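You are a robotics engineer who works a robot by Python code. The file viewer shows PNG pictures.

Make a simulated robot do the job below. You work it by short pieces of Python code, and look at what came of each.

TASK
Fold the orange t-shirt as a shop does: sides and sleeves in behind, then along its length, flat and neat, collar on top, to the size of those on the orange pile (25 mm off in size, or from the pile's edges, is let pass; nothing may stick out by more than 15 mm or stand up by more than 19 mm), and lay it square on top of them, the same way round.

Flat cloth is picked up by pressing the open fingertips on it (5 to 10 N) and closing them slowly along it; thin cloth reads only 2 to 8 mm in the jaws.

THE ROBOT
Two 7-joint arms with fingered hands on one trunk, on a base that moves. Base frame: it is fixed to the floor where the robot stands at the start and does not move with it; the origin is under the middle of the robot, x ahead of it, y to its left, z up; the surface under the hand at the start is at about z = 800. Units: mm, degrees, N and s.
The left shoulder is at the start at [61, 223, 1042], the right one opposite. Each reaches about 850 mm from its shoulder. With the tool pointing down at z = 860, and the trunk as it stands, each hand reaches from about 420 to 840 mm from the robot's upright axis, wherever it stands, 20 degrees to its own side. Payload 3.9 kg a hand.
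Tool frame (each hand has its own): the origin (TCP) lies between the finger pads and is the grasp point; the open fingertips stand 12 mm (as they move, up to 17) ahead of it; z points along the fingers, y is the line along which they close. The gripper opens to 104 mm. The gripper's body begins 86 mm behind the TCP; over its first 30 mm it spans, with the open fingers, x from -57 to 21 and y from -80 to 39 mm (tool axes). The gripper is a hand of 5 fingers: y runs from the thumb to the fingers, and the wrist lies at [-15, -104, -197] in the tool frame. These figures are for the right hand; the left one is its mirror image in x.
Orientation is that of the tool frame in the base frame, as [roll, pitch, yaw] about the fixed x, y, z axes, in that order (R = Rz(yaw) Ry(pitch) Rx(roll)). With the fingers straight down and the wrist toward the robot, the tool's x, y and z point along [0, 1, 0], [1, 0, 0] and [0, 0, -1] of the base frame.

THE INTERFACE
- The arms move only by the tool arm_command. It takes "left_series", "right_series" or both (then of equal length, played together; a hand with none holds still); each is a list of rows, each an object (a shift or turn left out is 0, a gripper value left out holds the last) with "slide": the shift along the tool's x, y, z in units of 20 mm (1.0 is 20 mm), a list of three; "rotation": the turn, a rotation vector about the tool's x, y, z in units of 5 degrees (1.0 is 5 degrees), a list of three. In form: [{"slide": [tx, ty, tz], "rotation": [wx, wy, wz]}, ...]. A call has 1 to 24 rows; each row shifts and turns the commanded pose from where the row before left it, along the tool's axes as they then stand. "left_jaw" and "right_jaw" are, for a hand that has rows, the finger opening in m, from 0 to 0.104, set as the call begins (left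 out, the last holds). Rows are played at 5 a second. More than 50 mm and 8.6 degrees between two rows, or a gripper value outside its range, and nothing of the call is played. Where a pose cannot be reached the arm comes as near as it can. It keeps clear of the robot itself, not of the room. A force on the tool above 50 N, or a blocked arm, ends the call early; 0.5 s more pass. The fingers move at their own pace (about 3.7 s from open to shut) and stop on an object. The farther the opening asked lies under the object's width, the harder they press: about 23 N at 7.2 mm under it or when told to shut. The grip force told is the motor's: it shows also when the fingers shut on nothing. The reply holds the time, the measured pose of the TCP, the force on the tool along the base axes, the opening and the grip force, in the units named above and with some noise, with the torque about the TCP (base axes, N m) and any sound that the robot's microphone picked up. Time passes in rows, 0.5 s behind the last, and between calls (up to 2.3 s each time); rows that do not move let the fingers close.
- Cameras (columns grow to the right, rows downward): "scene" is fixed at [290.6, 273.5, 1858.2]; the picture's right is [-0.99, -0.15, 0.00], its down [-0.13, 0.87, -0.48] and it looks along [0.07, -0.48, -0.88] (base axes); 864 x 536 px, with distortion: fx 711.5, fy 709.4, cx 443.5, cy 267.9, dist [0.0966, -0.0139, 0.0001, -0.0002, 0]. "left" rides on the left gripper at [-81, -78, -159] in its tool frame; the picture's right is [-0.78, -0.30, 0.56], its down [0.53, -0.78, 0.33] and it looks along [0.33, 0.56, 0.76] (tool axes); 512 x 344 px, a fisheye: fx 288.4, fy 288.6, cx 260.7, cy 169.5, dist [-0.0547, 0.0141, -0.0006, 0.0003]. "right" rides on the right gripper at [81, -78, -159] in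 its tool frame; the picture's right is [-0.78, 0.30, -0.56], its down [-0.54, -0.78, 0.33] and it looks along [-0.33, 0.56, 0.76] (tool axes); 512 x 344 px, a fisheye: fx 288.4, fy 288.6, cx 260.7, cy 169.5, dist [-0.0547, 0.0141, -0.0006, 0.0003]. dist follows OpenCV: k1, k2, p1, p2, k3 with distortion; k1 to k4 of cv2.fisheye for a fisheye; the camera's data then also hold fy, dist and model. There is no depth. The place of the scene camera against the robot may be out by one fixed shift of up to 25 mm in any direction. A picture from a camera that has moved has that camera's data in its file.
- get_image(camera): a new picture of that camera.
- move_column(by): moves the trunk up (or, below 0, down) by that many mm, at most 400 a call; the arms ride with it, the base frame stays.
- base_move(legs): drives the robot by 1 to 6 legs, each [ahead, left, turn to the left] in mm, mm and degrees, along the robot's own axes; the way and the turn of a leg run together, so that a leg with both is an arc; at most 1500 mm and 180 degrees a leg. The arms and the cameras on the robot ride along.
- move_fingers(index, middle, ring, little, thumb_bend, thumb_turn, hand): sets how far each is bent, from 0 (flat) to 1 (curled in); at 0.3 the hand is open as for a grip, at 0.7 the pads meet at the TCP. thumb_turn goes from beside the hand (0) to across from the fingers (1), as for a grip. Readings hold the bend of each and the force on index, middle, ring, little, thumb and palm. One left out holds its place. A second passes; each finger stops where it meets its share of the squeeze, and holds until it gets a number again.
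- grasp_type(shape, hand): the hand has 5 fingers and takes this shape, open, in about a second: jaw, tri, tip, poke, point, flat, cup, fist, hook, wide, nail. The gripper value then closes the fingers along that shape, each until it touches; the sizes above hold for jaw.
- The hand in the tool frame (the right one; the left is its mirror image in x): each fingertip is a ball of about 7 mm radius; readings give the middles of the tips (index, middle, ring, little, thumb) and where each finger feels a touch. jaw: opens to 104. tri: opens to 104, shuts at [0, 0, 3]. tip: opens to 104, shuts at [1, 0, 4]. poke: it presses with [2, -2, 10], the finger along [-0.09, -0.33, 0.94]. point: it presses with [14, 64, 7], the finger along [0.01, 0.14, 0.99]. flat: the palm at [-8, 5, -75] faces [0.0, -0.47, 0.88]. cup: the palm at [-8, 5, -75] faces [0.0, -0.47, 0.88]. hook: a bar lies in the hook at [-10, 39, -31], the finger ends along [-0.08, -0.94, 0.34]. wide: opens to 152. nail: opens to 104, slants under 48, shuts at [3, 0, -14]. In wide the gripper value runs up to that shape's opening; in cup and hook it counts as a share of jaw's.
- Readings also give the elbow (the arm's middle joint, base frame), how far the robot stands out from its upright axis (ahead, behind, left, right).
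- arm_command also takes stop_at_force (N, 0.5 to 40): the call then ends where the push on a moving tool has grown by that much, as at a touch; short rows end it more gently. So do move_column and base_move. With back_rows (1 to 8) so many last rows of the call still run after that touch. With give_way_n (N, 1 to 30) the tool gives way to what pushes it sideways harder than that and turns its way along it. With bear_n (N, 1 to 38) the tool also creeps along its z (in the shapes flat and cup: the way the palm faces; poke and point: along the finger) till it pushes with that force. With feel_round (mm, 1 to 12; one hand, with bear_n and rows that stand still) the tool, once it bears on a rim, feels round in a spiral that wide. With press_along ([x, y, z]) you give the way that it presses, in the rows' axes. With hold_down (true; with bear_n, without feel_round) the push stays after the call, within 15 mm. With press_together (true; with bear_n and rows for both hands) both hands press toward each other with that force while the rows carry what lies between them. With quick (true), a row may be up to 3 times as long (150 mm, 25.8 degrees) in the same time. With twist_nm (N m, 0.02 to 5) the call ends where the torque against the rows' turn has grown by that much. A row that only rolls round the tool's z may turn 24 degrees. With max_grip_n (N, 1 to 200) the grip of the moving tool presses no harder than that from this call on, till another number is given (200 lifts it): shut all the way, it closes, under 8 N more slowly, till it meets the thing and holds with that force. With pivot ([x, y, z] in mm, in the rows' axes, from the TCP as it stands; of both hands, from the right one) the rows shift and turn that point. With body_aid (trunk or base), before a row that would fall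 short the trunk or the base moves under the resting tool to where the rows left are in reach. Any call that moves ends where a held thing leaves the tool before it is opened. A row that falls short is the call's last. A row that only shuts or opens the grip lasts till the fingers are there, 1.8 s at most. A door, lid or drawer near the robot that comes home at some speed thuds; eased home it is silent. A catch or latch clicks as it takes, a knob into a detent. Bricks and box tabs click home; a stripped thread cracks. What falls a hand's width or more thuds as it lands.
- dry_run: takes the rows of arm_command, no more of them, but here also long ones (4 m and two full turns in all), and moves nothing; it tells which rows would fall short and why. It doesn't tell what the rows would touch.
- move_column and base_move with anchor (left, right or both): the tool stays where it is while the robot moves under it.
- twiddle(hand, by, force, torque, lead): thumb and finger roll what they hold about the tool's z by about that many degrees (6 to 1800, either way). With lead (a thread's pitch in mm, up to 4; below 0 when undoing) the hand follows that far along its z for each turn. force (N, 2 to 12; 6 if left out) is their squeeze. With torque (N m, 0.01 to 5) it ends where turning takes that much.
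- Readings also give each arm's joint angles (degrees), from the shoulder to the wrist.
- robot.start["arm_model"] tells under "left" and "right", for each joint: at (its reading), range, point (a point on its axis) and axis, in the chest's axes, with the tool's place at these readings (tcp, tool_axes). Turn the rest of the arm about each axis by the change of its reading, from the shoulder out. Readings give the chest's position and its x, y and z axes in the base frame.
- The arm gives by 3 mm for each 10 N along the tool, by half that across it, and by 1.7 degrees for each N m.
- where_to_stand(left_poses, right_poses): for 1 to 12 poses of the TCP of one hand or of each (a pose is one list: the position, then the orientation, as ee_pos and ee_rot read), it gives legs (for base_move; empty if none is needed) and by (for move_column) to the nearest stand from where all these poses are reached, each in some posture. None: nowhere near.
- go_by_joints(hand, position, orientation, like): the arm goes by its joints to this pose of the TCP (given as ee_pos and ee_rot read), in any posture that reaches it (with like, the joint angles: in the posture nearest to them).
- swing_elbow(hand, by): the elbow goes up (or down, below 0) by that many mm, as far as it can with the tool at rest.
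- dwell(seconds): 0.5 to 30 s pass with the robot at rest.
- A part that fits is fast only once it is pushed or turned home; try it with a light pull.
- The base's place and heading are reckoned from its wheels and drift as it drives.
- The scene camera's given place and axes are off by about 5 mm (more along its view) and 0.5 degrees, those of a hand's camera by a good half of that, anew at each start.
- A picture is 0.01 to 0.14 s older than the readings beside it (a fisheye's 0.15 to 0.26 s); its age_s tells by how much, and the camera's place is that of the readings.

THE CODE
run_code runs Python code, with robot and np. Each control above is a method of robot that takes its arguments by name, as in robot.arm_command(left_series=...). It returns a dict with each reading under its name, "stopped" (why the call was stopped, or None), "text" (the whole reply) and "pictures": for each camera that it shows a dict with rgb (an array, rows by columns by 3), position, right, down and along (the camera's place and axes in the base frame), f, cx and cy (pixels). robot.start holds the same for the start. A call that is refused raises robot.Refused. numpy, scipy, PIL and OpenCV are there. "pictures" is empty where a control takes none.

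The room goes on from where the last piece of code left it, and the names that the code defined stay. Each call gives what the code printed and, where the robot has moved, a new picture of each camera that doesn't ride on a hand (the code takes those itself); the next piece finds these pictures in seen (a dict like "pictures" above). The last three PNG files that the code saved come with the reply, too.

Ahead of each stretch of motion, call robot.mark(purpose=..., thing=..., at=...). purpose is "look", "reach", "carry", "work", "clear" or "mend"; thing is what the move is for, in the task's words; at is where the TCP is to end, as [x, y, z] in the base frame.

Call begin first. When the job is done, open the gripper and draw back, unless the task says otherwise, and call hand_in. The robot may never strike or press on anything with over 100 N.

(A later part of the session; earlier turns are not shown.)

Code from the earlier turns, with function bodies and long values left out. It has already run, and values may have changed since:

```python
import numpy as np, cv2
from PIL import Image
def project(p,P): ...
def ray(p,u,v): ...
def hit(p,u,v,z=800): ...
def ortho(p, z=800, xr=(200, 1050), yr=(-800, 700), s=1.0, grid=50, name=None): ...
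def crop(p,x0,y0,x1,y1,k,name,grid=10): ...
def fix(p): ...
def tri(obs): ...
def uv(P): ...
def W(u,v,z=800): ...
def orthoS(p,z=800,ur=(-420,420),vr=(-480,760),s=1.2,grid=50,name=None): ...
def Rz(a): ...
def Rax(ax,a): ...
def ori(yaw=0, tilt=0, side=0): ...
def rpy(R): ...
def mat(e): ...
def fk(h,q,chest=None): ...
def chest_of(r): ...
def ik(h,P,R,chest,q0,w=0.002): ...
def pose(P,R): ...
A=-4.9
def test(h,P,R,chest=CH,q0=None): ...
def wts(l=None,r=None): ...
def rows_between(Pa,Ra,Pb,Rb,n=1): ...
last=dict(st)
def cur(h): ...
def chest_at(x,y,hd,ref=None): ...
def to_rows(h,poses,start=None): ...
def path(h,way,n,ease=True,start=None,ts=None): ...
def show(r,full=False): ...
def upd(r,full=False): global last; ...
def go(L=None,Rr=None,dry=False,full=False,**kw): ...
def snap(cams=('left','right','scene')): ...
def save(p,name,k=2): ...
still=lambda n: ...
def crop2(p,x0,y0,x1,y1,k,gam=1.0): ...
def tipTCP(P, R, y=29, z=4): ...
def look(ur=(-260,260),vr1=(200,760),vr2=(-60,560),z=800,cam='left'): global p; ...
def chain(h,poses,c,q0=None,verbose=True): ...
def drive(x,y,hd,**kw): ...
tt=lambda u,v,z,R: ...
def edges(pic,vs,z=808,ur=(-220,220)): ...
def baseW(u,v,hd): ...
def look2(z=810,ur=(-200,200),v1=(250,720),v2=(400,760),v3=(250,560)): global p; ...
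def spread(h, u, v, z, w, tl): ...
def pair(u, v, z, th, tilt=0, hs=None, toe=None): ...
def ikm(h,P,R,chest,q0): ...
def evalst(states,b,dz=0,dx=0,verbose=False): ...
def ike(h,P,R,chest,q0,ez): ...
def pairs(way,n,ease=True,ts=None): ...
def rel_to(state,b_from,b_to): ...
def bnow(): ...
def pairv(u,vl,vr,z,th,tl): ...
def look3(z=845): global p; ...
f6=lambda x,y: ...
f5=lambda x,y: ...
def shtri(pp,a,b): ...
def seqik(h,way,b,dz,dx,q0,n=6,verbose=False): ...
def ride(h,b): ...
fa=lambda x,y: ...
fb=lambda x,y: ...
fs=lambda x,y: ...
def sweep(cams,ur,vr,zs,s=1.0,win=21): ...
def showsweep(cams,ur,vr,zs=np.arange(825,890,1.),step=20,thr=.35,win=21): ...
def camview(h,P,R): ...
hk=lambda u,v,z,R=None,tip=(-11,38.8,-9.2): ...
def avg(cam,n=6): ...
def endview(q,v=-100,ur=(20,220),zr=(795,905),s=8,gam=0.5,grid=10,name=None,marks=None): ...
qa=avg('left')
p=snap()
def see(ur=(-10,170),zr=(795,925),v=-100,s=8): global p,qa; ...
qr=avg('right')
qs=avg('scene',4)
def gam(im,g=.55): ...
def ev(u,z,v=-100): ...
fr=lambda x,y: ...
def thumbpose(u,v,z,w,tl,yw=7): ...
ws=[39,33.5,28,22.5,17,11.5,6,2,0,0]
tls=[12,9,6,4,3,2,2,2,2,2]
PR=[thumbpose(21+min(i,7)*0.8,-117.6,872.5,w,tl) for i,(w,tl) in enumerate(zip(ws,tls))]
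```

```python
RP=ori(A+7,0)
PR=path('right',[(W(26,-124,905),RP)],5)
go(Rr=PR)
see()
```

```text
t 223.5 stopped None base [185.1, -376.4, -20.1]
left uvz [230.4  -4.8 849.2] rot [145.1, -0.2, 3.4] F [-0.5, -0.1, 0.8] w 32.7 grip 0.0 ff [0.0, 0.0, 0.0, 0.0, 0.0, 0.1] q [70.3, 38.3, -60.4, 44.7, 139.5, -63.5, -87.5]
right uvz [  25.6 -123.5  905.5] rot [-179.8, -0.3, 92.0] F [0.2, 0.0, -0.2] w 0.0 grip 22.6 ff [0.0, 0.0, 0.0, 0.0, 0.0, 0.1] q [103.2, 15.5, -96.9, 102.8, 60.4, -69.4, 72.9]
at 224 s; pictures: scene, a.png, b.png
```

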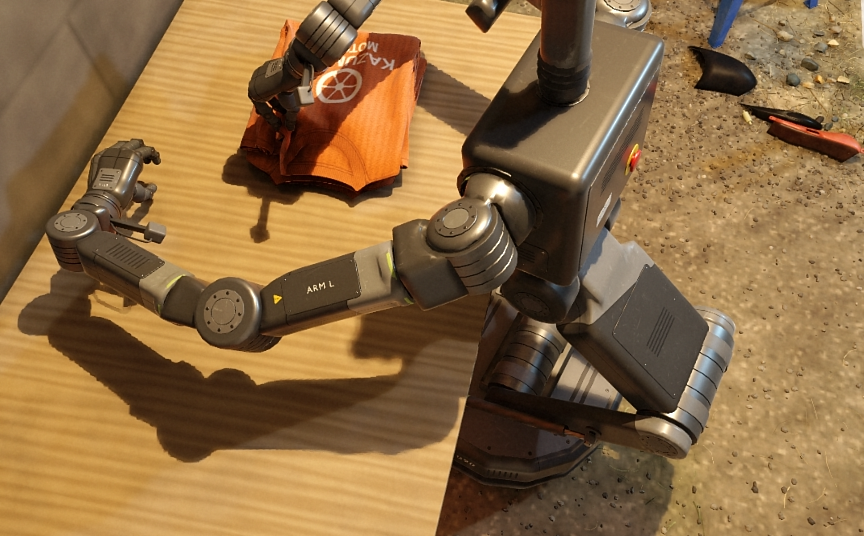

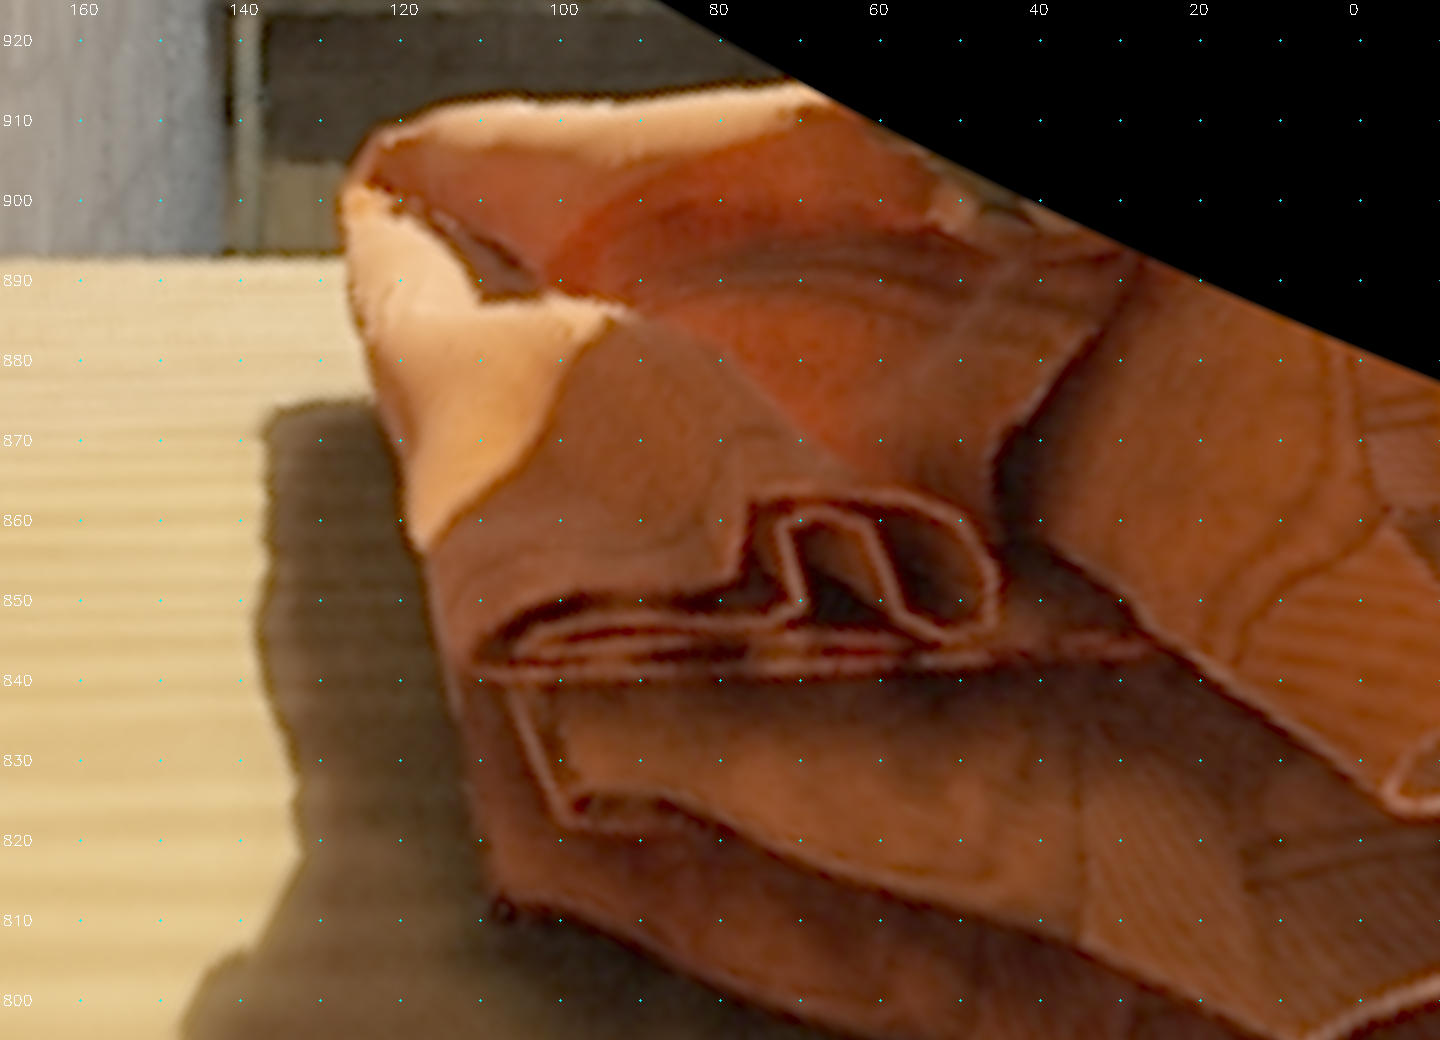

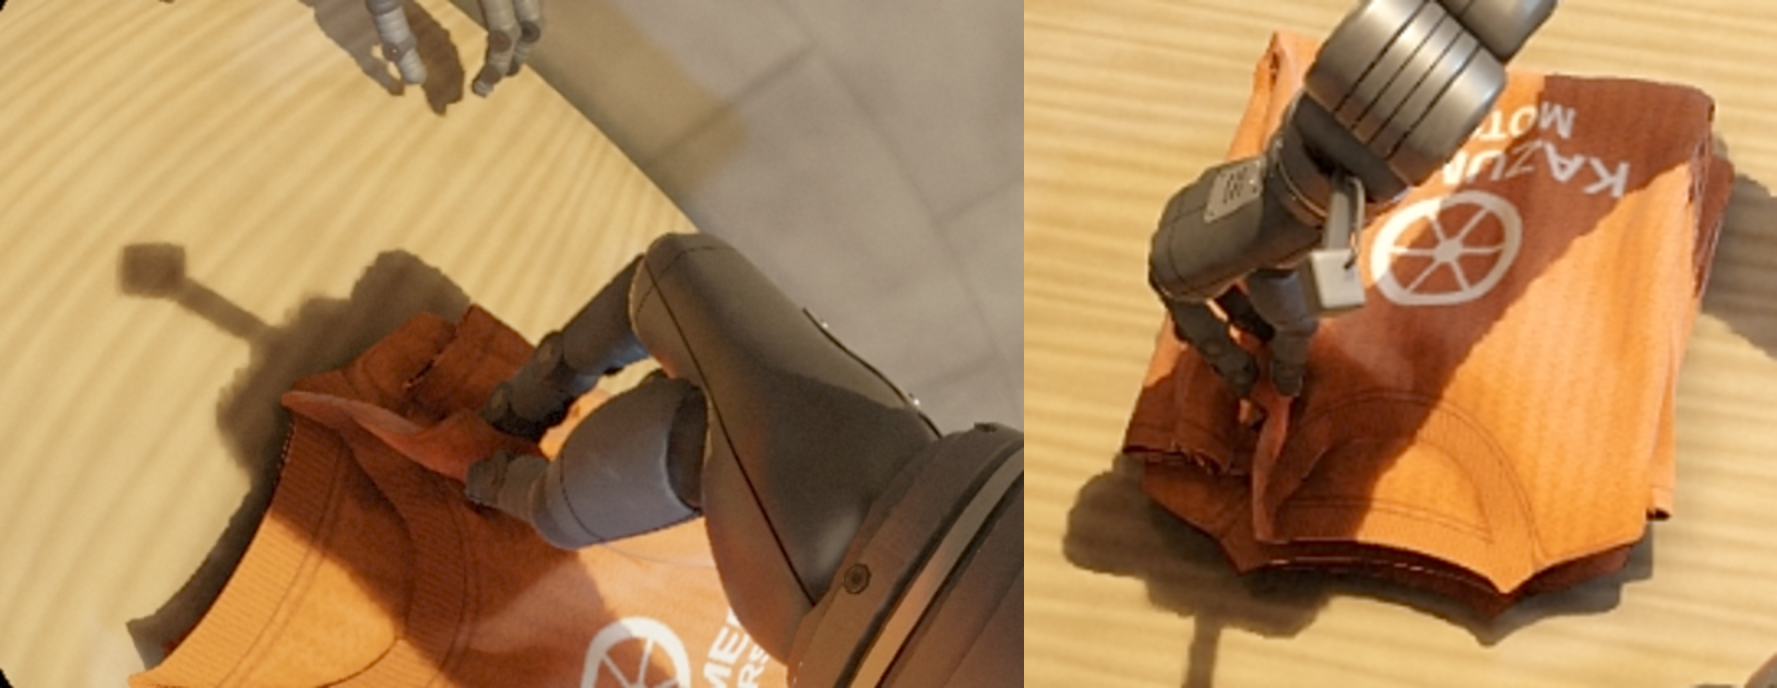

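```python
PR=path('right',[(W(8,-138,928),RP),(W(-18,-155,946),ori(A+15,0))],7)
go(Rr=PR)
see(ur=(-40,150))
qs=avg('scene',4);qs['rgb']=qs['rgb'].astype(np.uint8)
Image.fromarray(crop2(qs,225,10,385,205,7,0.55)).save('c.png')
```

```text
t 225.6 stopped None base [185.1, -376.4, -20.1]
left uvz [230.2  -5.1 849.5] rot [145.1, -0.2, 3.4] F [-0.4, -0.2, 0.7] w 32.7 grip 0.1 ff [0.1, 0.0, 0.1, 0.1, 0.1, 0.0] q [70.4, 38.4, -60.4, 45.0, 139.5, -63.4, -87.3]
right uvz [ -18.1 -155.1  945.7] rot [-180.0, 0.2, 99.9] F [0.5, 0.3, -0.3] w 0.0 grip 23.1 ff [0.1, 0.1, 0.0, 0.1, 0.1, 0.0] q [108.1, 25.5, -94.1, 114.0, 66.8, -68.4, 65.0]
at 226 s; pictures: scene, a.png, b.png, c.png
```

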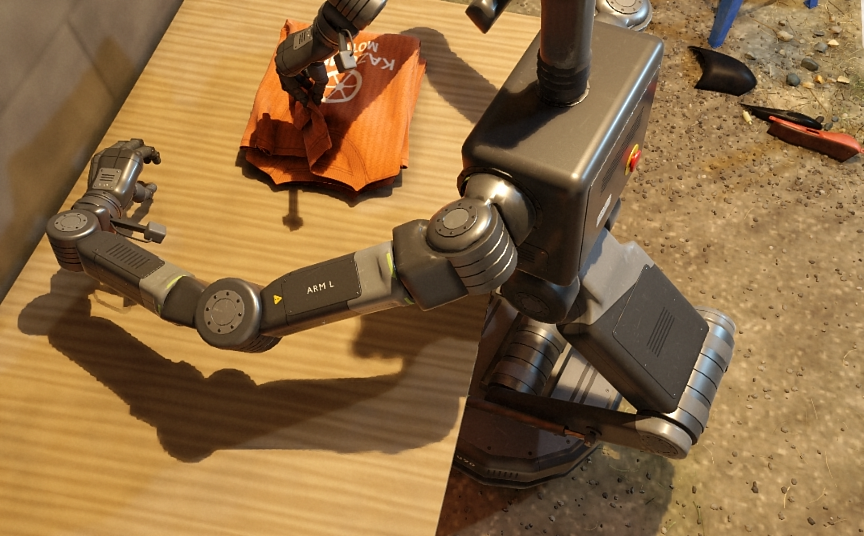

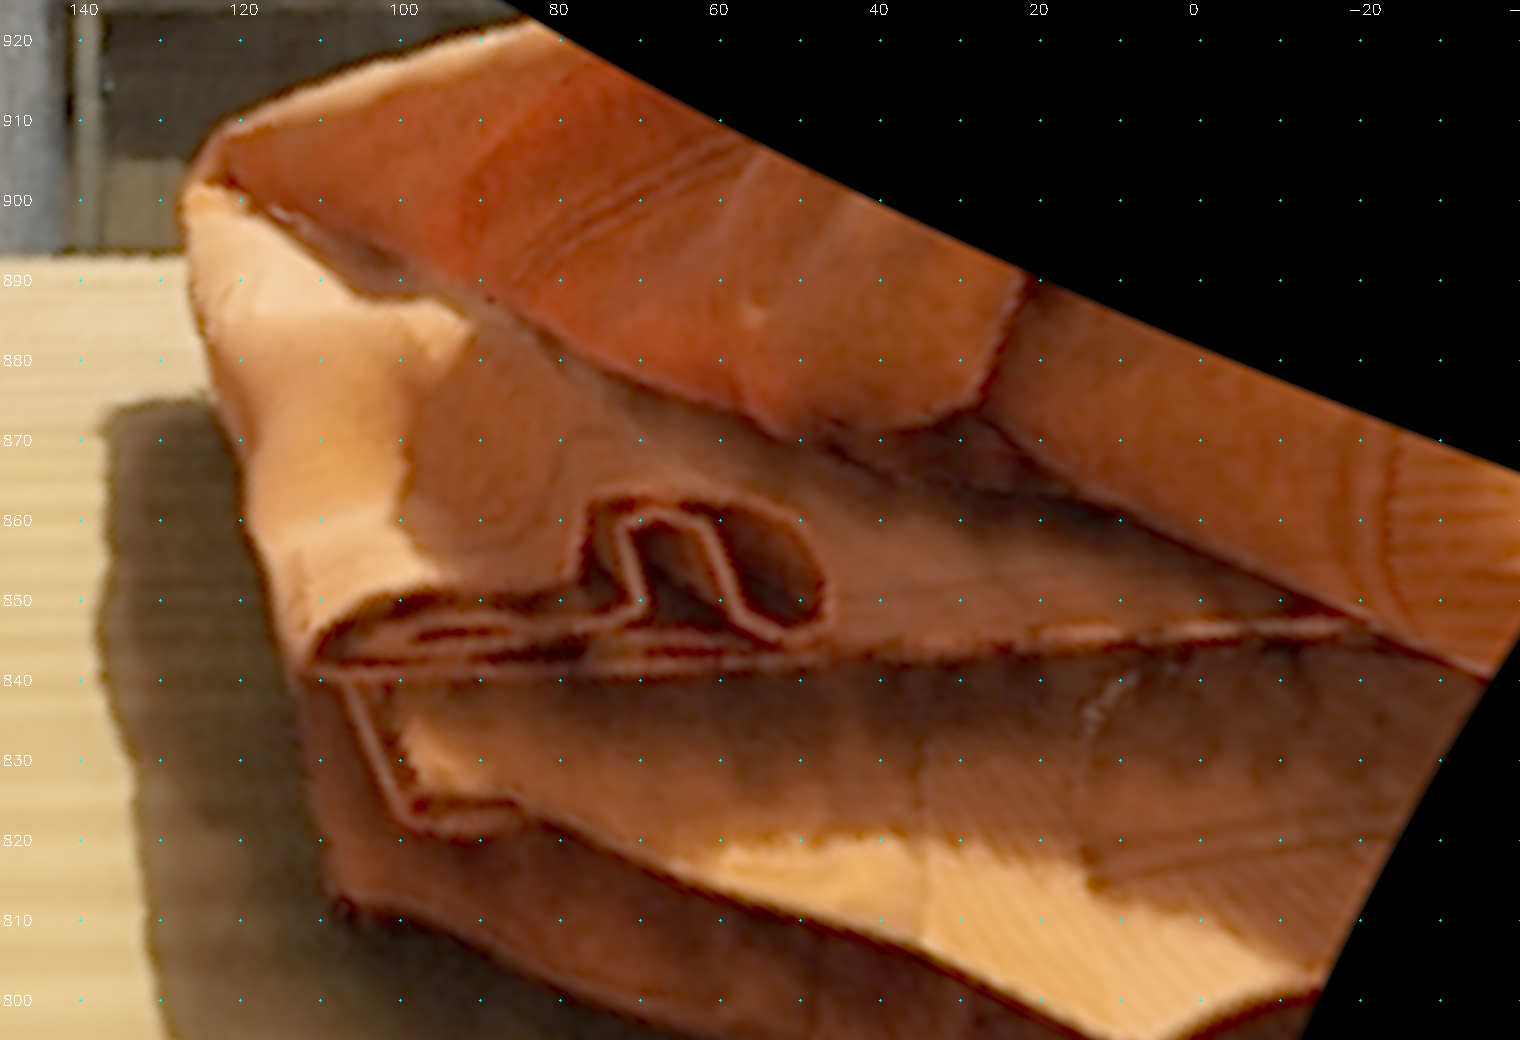

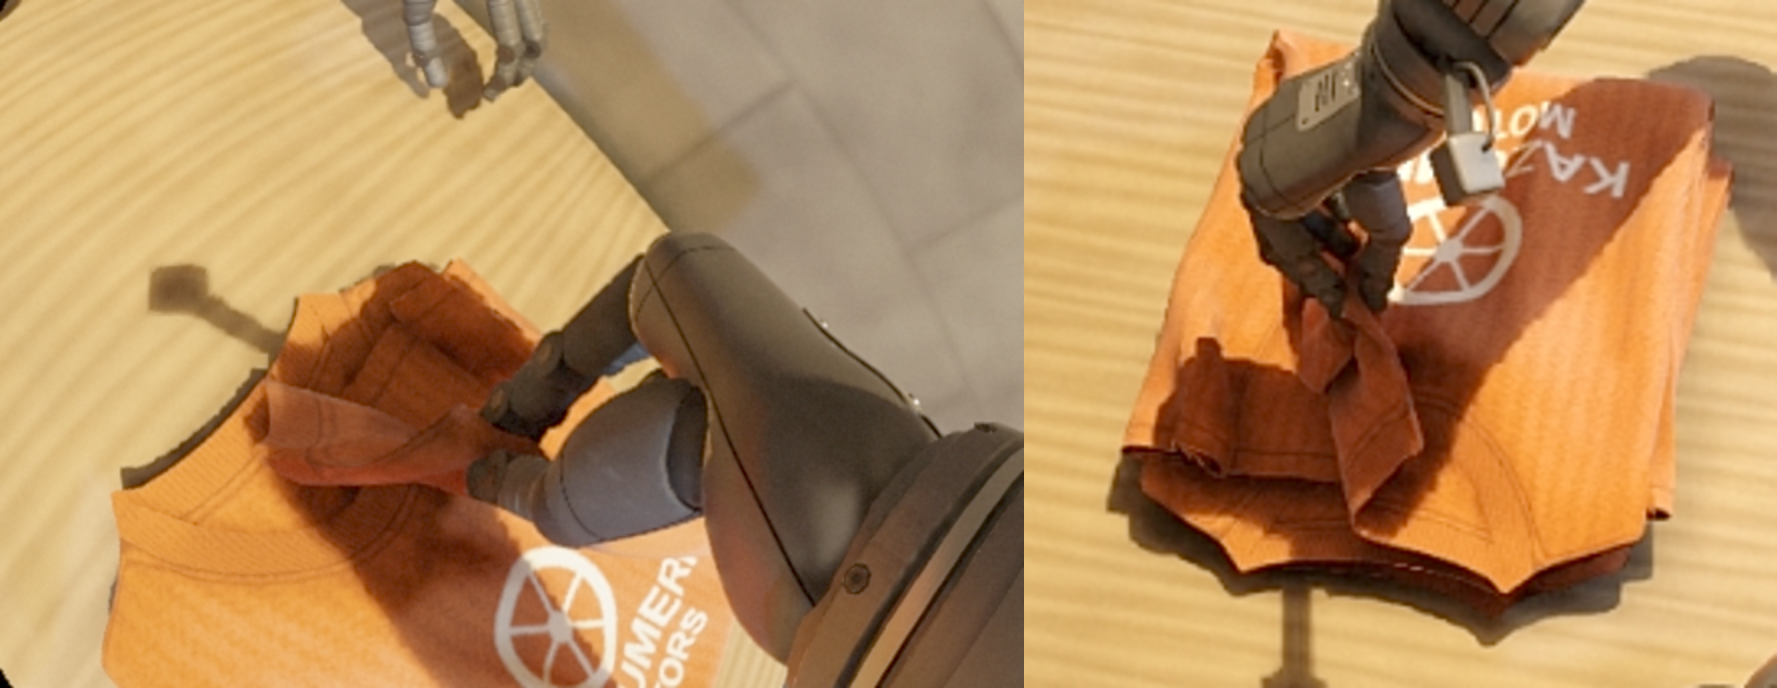

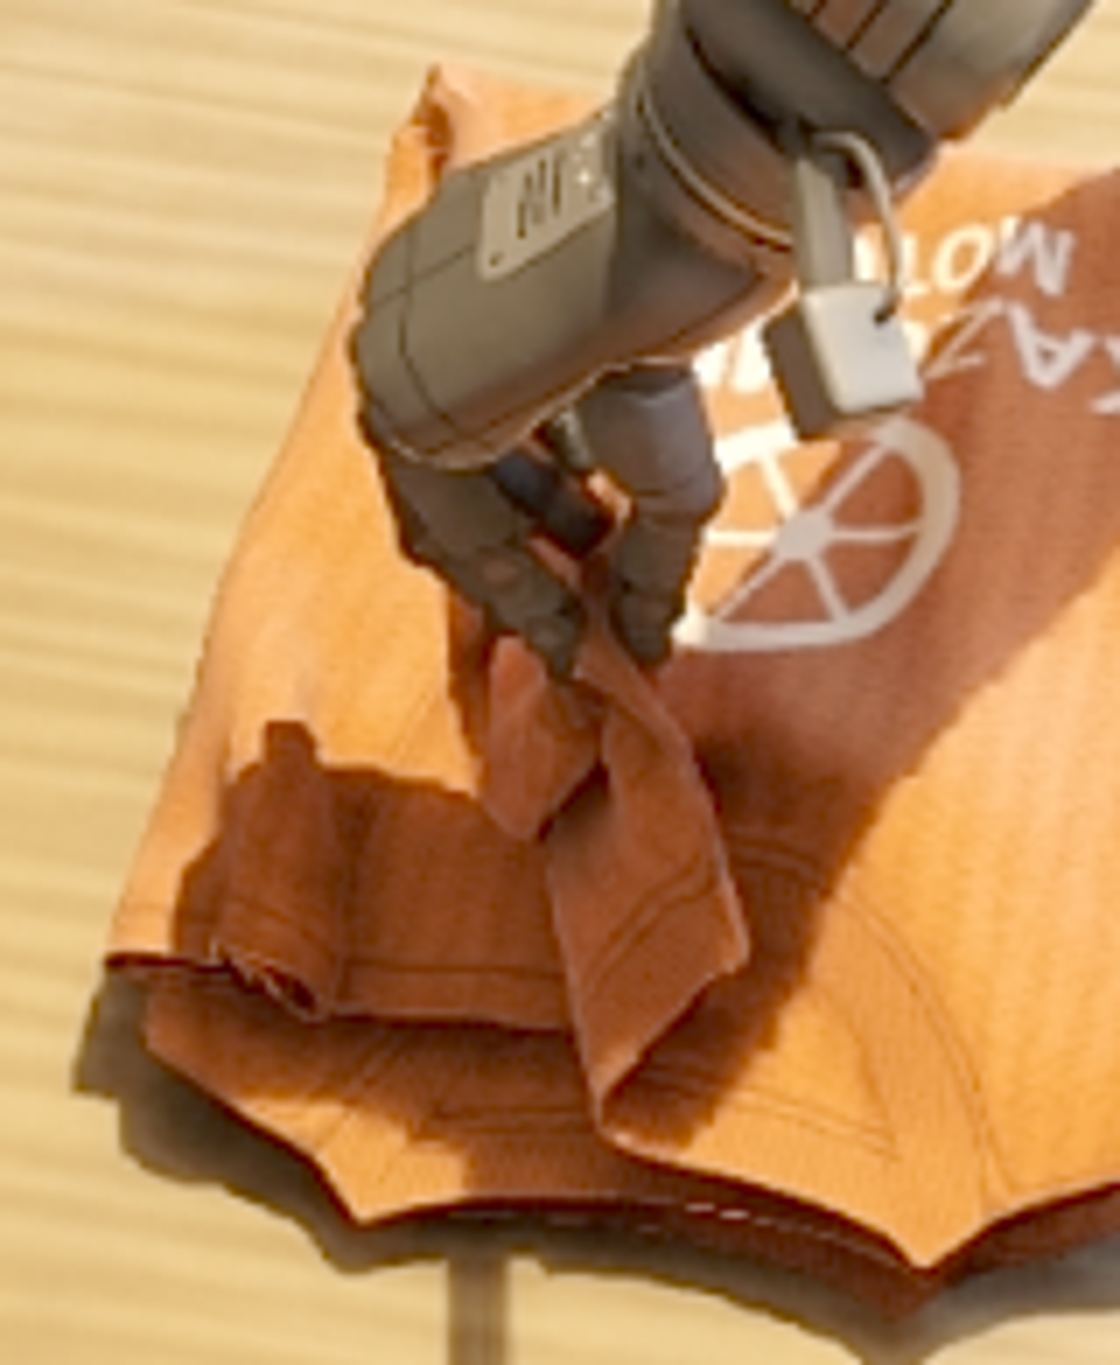

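```python
robot.mark(purpose='mend',thing='far flap of the lower half of the orange t-shirt, pull it flat',at=[float(x) for x in W(60,-122,858)])
r=upd(robot.grasp_type(shape='poke',hand='left'));print(last['left_fingertips'],last['left_width'])
RK=ori(A-85,45)
tipL=np.array(last['left_fingertips'][0])
pk=lambda u,v,z,R=None:(W(u,v,z)-(RK if R is None else R)@tipL,RK if R is None else R)
PL=path('left',[pk(150,-50,890,ori(A-83,40)),pk(68,-120,884)],10)
go(L=PL+[pk(58,-122,857),pk(5,-120,857)],dry=True)
```

```text
t 227.2 stopped None base [185.1, -376.4, -20.1]
left uvz [230.3  -4.9 849.2] rot [145.1, -0.2, 3.4] F [-0.2, -0.1, 0.7] w 0.0 grip 0.0 ff [0.0, 0.1, 0.1, 0.0, 0.0, 0.0] q [70.4, 38.4, -60.4, 45.0, 139.5, -63.4, -87.3]
right uvz [ -17.9 -154.9  945.4] rot [-180.0, 0.2, 99.9] F [0.5, 0.3, -0.4] w 0.0 grip 23.1 ff [0.0, 0.0, 0.0, 0.0, 0.1, 0.0] q [108.1, 25.5, -94.1, 114.0, 66.8, -68.4, 65.0]
[[-1.9, 6.0, 4.8], [10.1, -3.3, -41.7], [25.3, -6.5, -51.1], [37.7, -8.9, -56.9], [-11.6, 1.0, -36.5]] 0.0
every row is in reach
left fingertips at the last pose, as now bent (base frame): [[645.0, -478.0, 857.0], [657.0, -438.0, 884.0], [672.0, -429.0, 887.0], [685.0, -424.0, 889.0], [636.0, -445.0, 883.0]]
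at 227 s; pictures: scene
```

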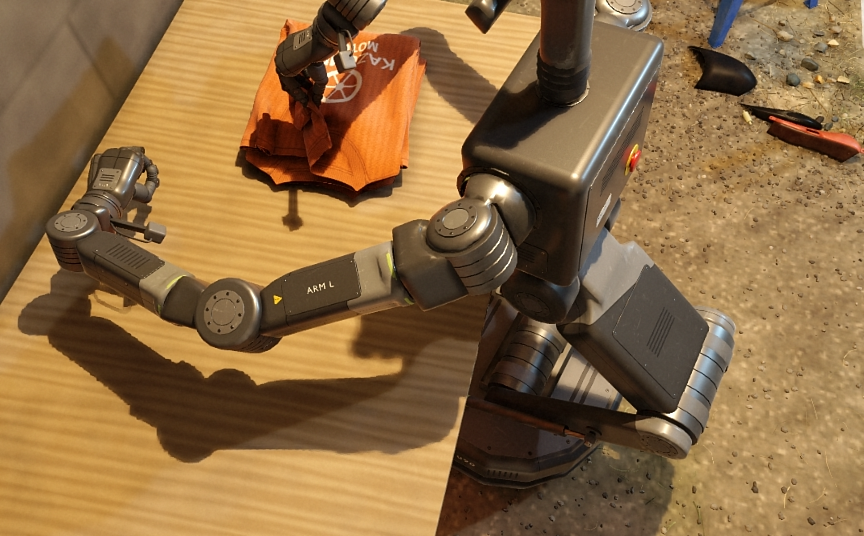

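```python
RK=ori(A-85,40)
PL=path('left',[pk(150,-50,890,ori(A-83,38)),pk(66,-120,882)],10)
go(L=PL)
see(ur=(-40,150))
Image.fromarray(crop2(p['left'],150,0,512,344,4,0.55)).save('c.png')
```

```text
t 229.8 stopped None base [185.1, -376.4, -20.1]
left uvz [  66.7 -112.6  882.1] rot [140.2, 0.0, 0.3] F [-0.4, 0.3, 0.8] w 0.0 grip 0.0 ff [0.1, 0.0, 0.1, 0.0, 0.1, 0.0] q [60.9, 51.0, -64.4, 96.8, 132.9, -30.9, -68.0]
right uvz [ -17.9 -155.   945.5] rot [-180.0, 0.2, 99.9] F [0.3, 0.3, -0.3] w 0.0 grip 23.1 ff [0.0, 0.0, 0.1, 0.0, 0.1, 0.0] q [107.9, 25.4, -94.2, 113.8, 66.7, -68.3, 64.9]
at 230 s; pictures: scene, a.png, b.png, c.png
```

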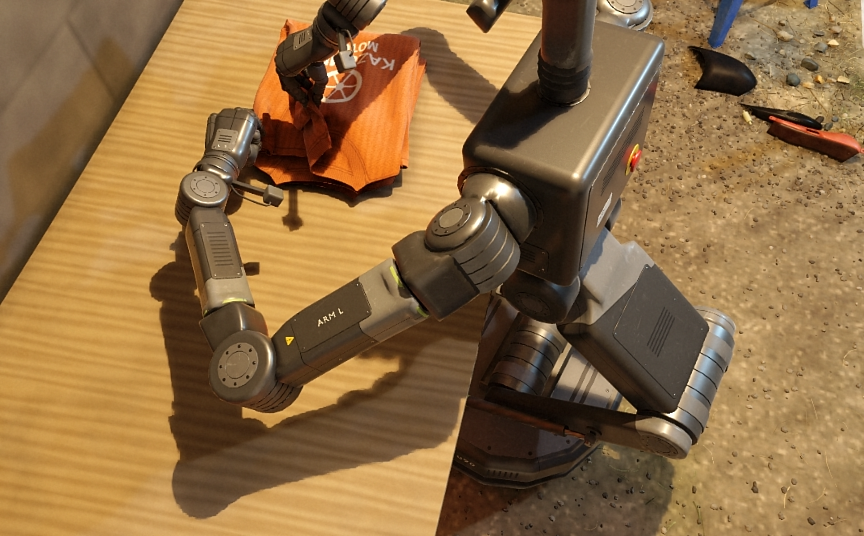

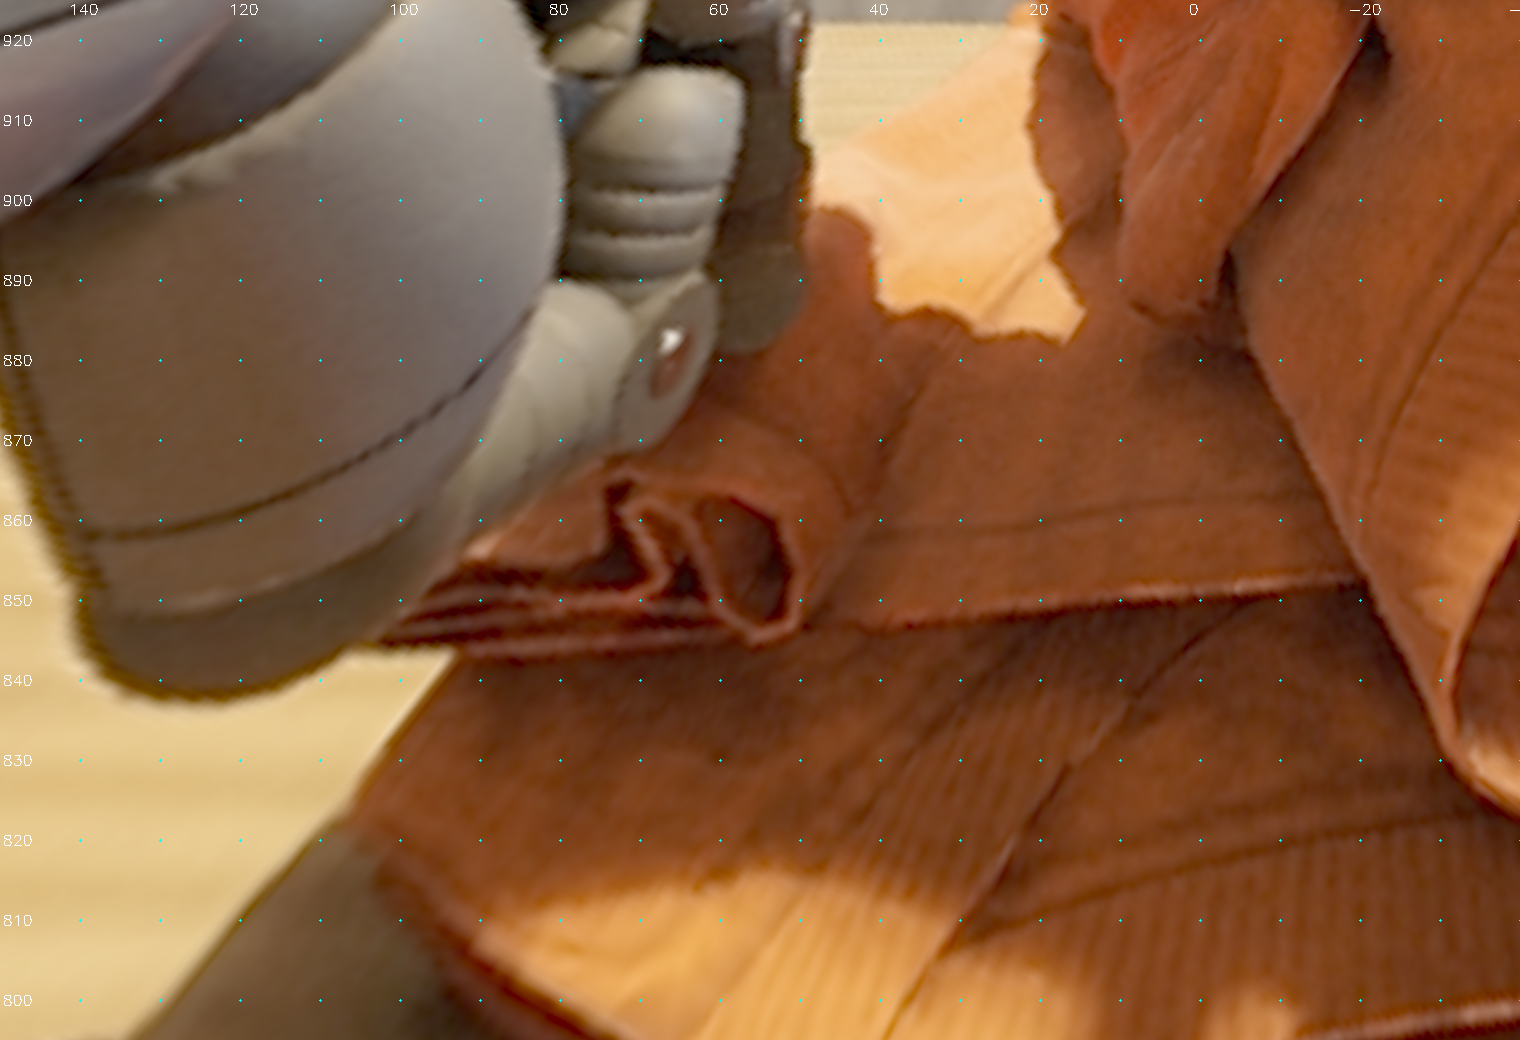

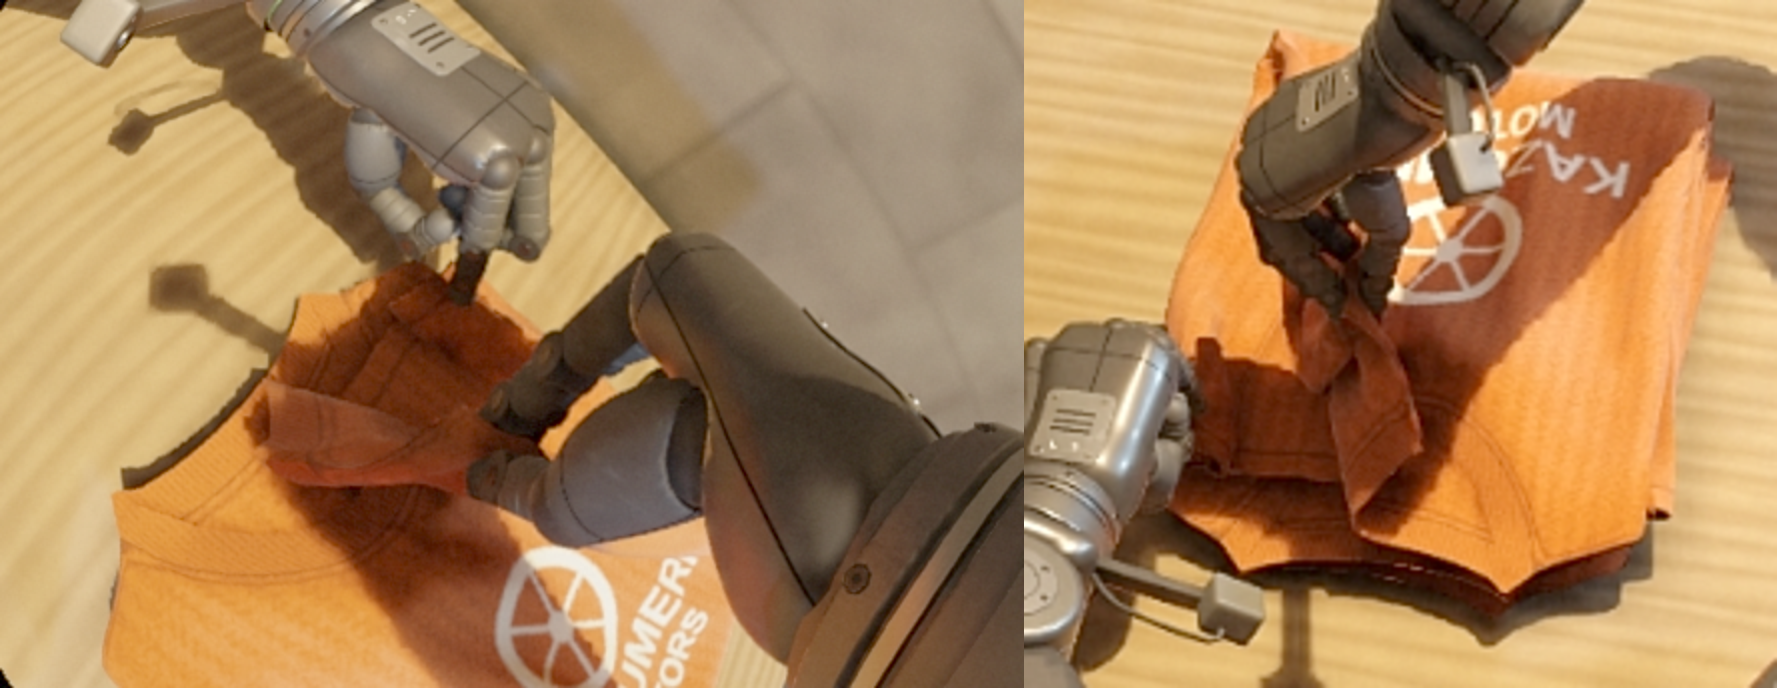

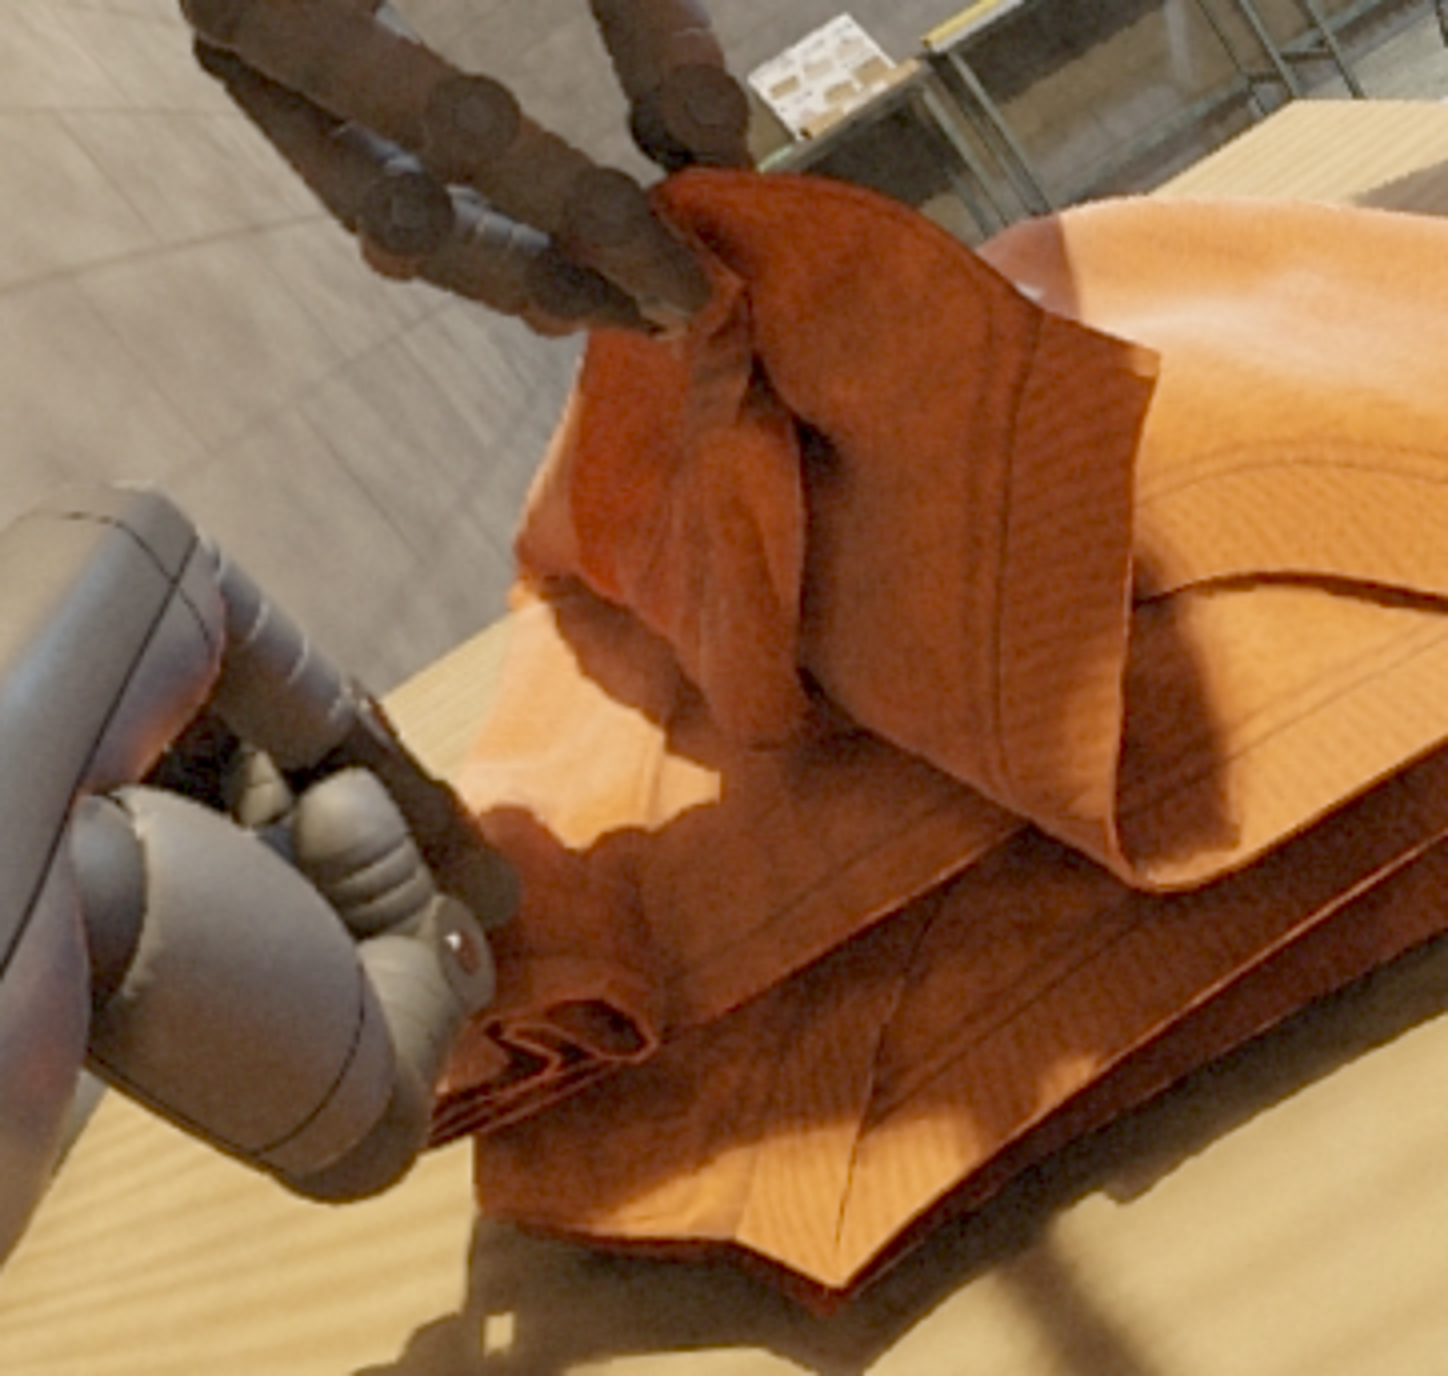

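```python
PL=path('left',[pk(59,-121,870),pk(56,-121,856)],7,ease=False)
go(L=PL,stop_at_force=2)
print(uv(cur('left')[0]+cur('left')[1]@tipL))
see(ur=(-40,150))
```

```text
t 231.6 stopped None base [185.1, -376.4, -20.1]
left uvz [  58.  -112.8  855.6] rot [139.7, 0.0, -0.2] F [-0.8, -0.1, 1.5] w 0.0 grip 0.1 ff [0.1, 0.0, 0.1, 0.1, 0.0, 0.1] q [57.2, 50.5, -64.1, 96.3, 135.6, -30.3, -74.0]
right uvz [ -17.9 -155.1  945.5] rot [-180.0, 0.2, 99.9] F [0.3, 0.2, -0.3] w 0.0 grip 23.6 ff [0.1, 0.0, 0.1, 0.0, 0.1, 0.0] q [108.0, 25.5, -94.1, 113.8, 66.8, -68.4, 64.9]
[  56.8 -120.6  855.8]
at 232 s; pictures: scene, a.png, b.png
```

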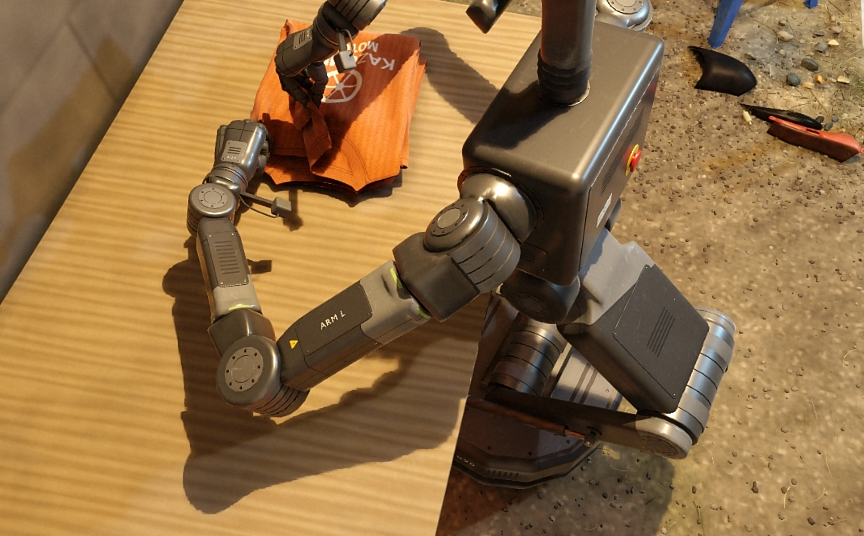

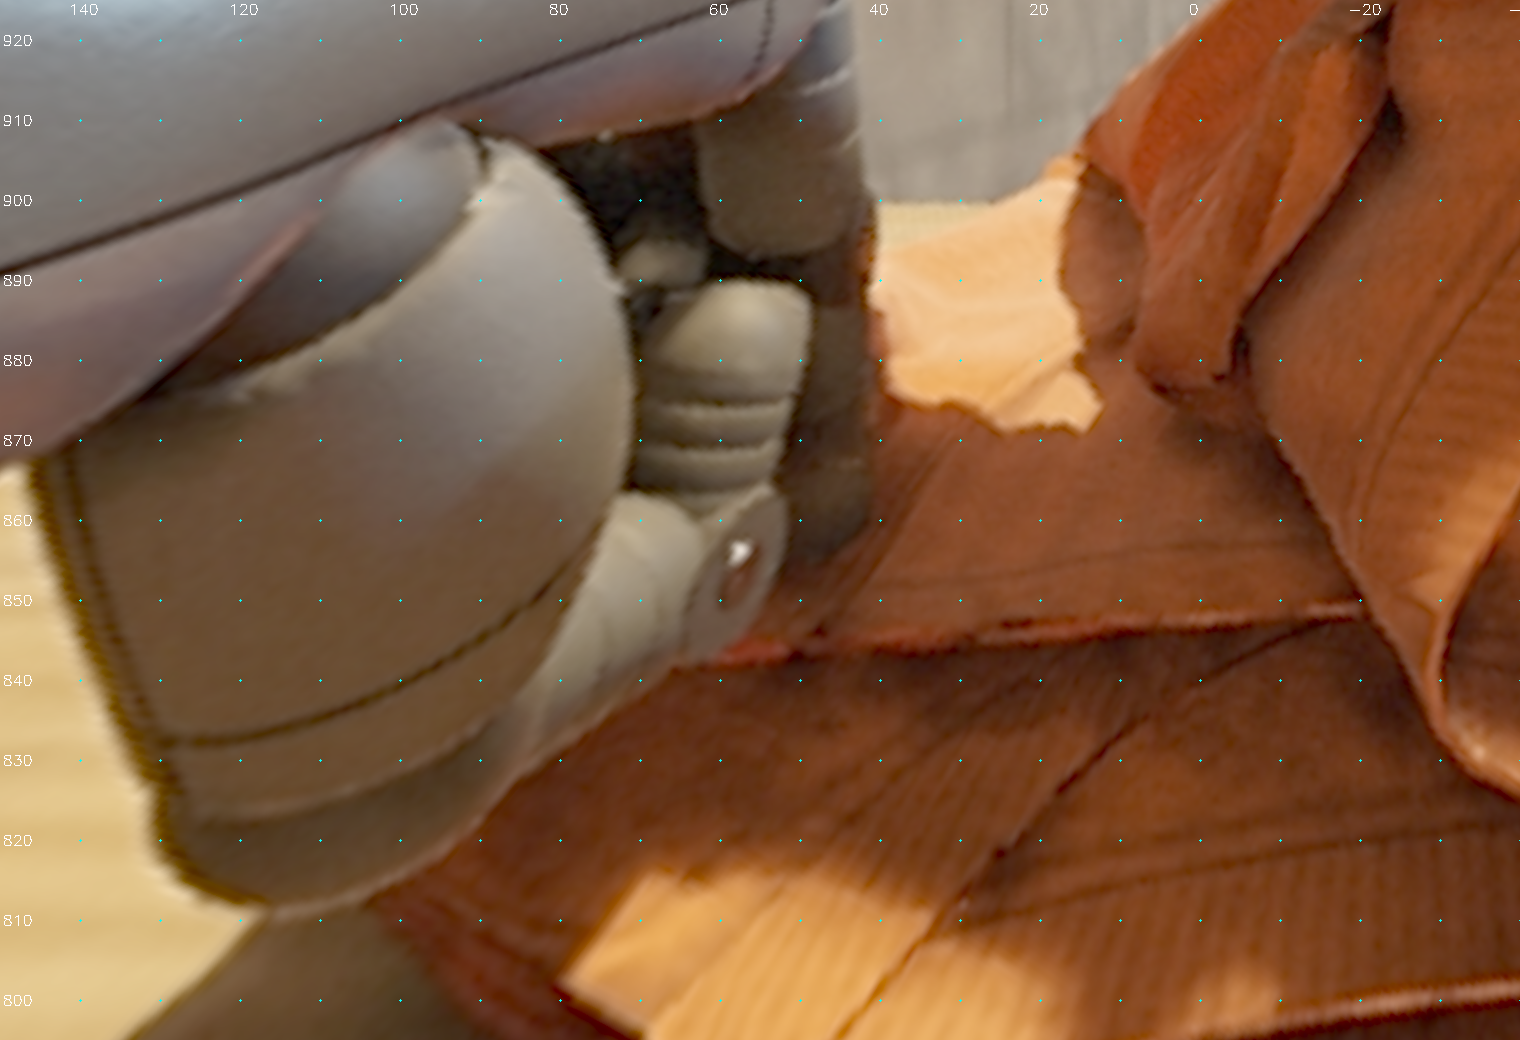

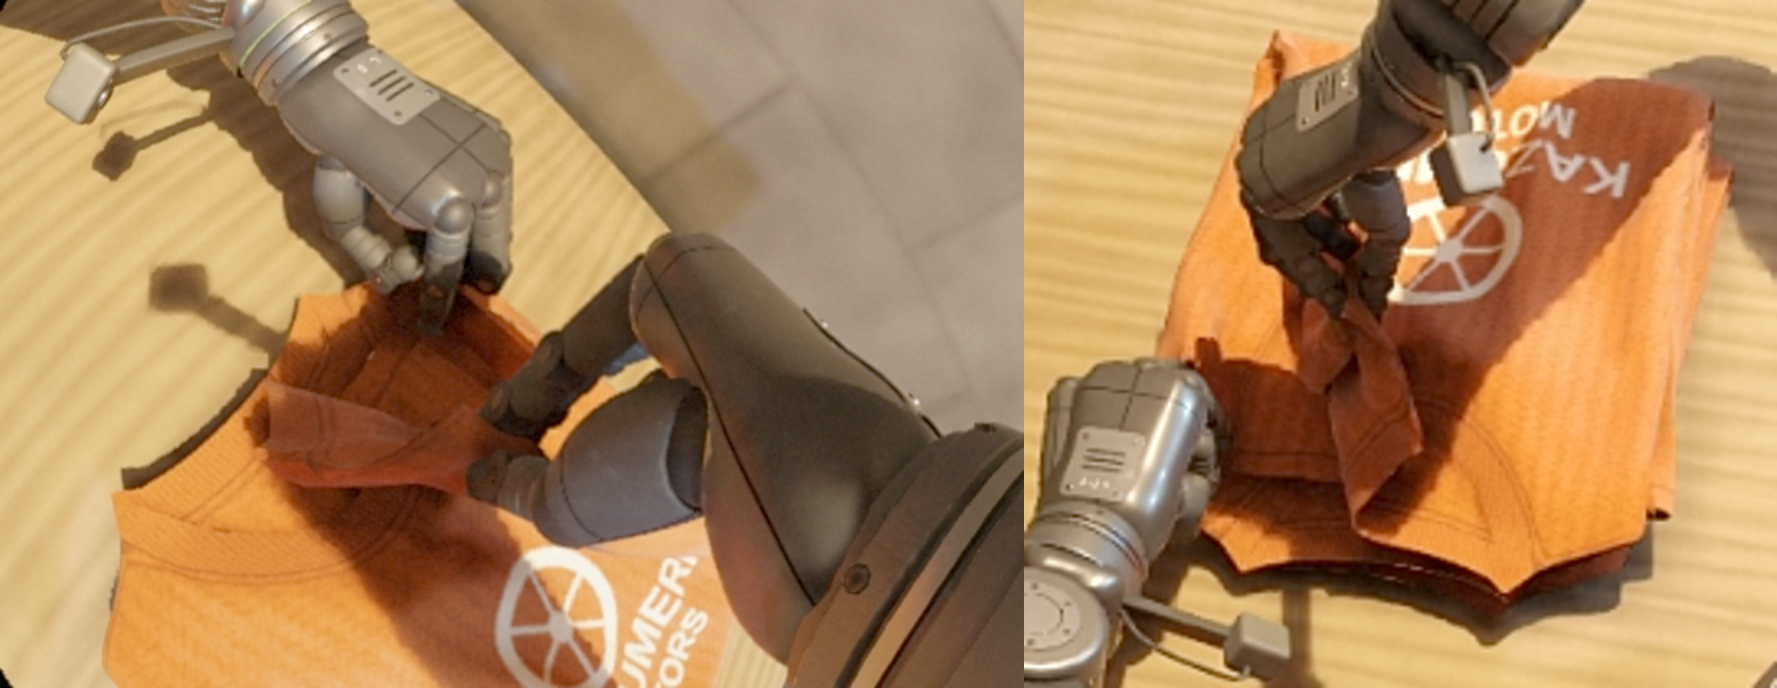

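```python
PL=path('left',[pk(28,-120,855.8)],6,ease=False)
go(L=PL)
print(uv(cur('left')[0]+cur('left')[1]@tipL))
see(ur=(-60,130))
```

```text
t 233.4 stopped None base [185.1, -376.4, -20.1]
left uvz [  28.5 -112.3  855.7] rot [140.1, 0.2, 0.4] F [-0.2, 0.3, 0.4] w 0.0 grip 0.0 ff [0.1, 0.1, 0.1, 0.0, 0.0, 0.0] q [56.3, 53.7, -66.0, 103.7, 132.6, -24.9, -70.2]
right uvz [ -18.  -155.   945.5] rot [-180.0, 0.2, 99.9] F [0.3, 0.3, -0.3] w 0.0 grip 22.4 ff [0.0, 0.0, 0.0, 0.1, 0.0, 0.0] q [108.0, 25.4, -94.1, 113.8, 66.8, -68.4, 64.9]
[  27.3 -120.1  855.9]
at 233 s; pictures: scene, a.png, b.png
```

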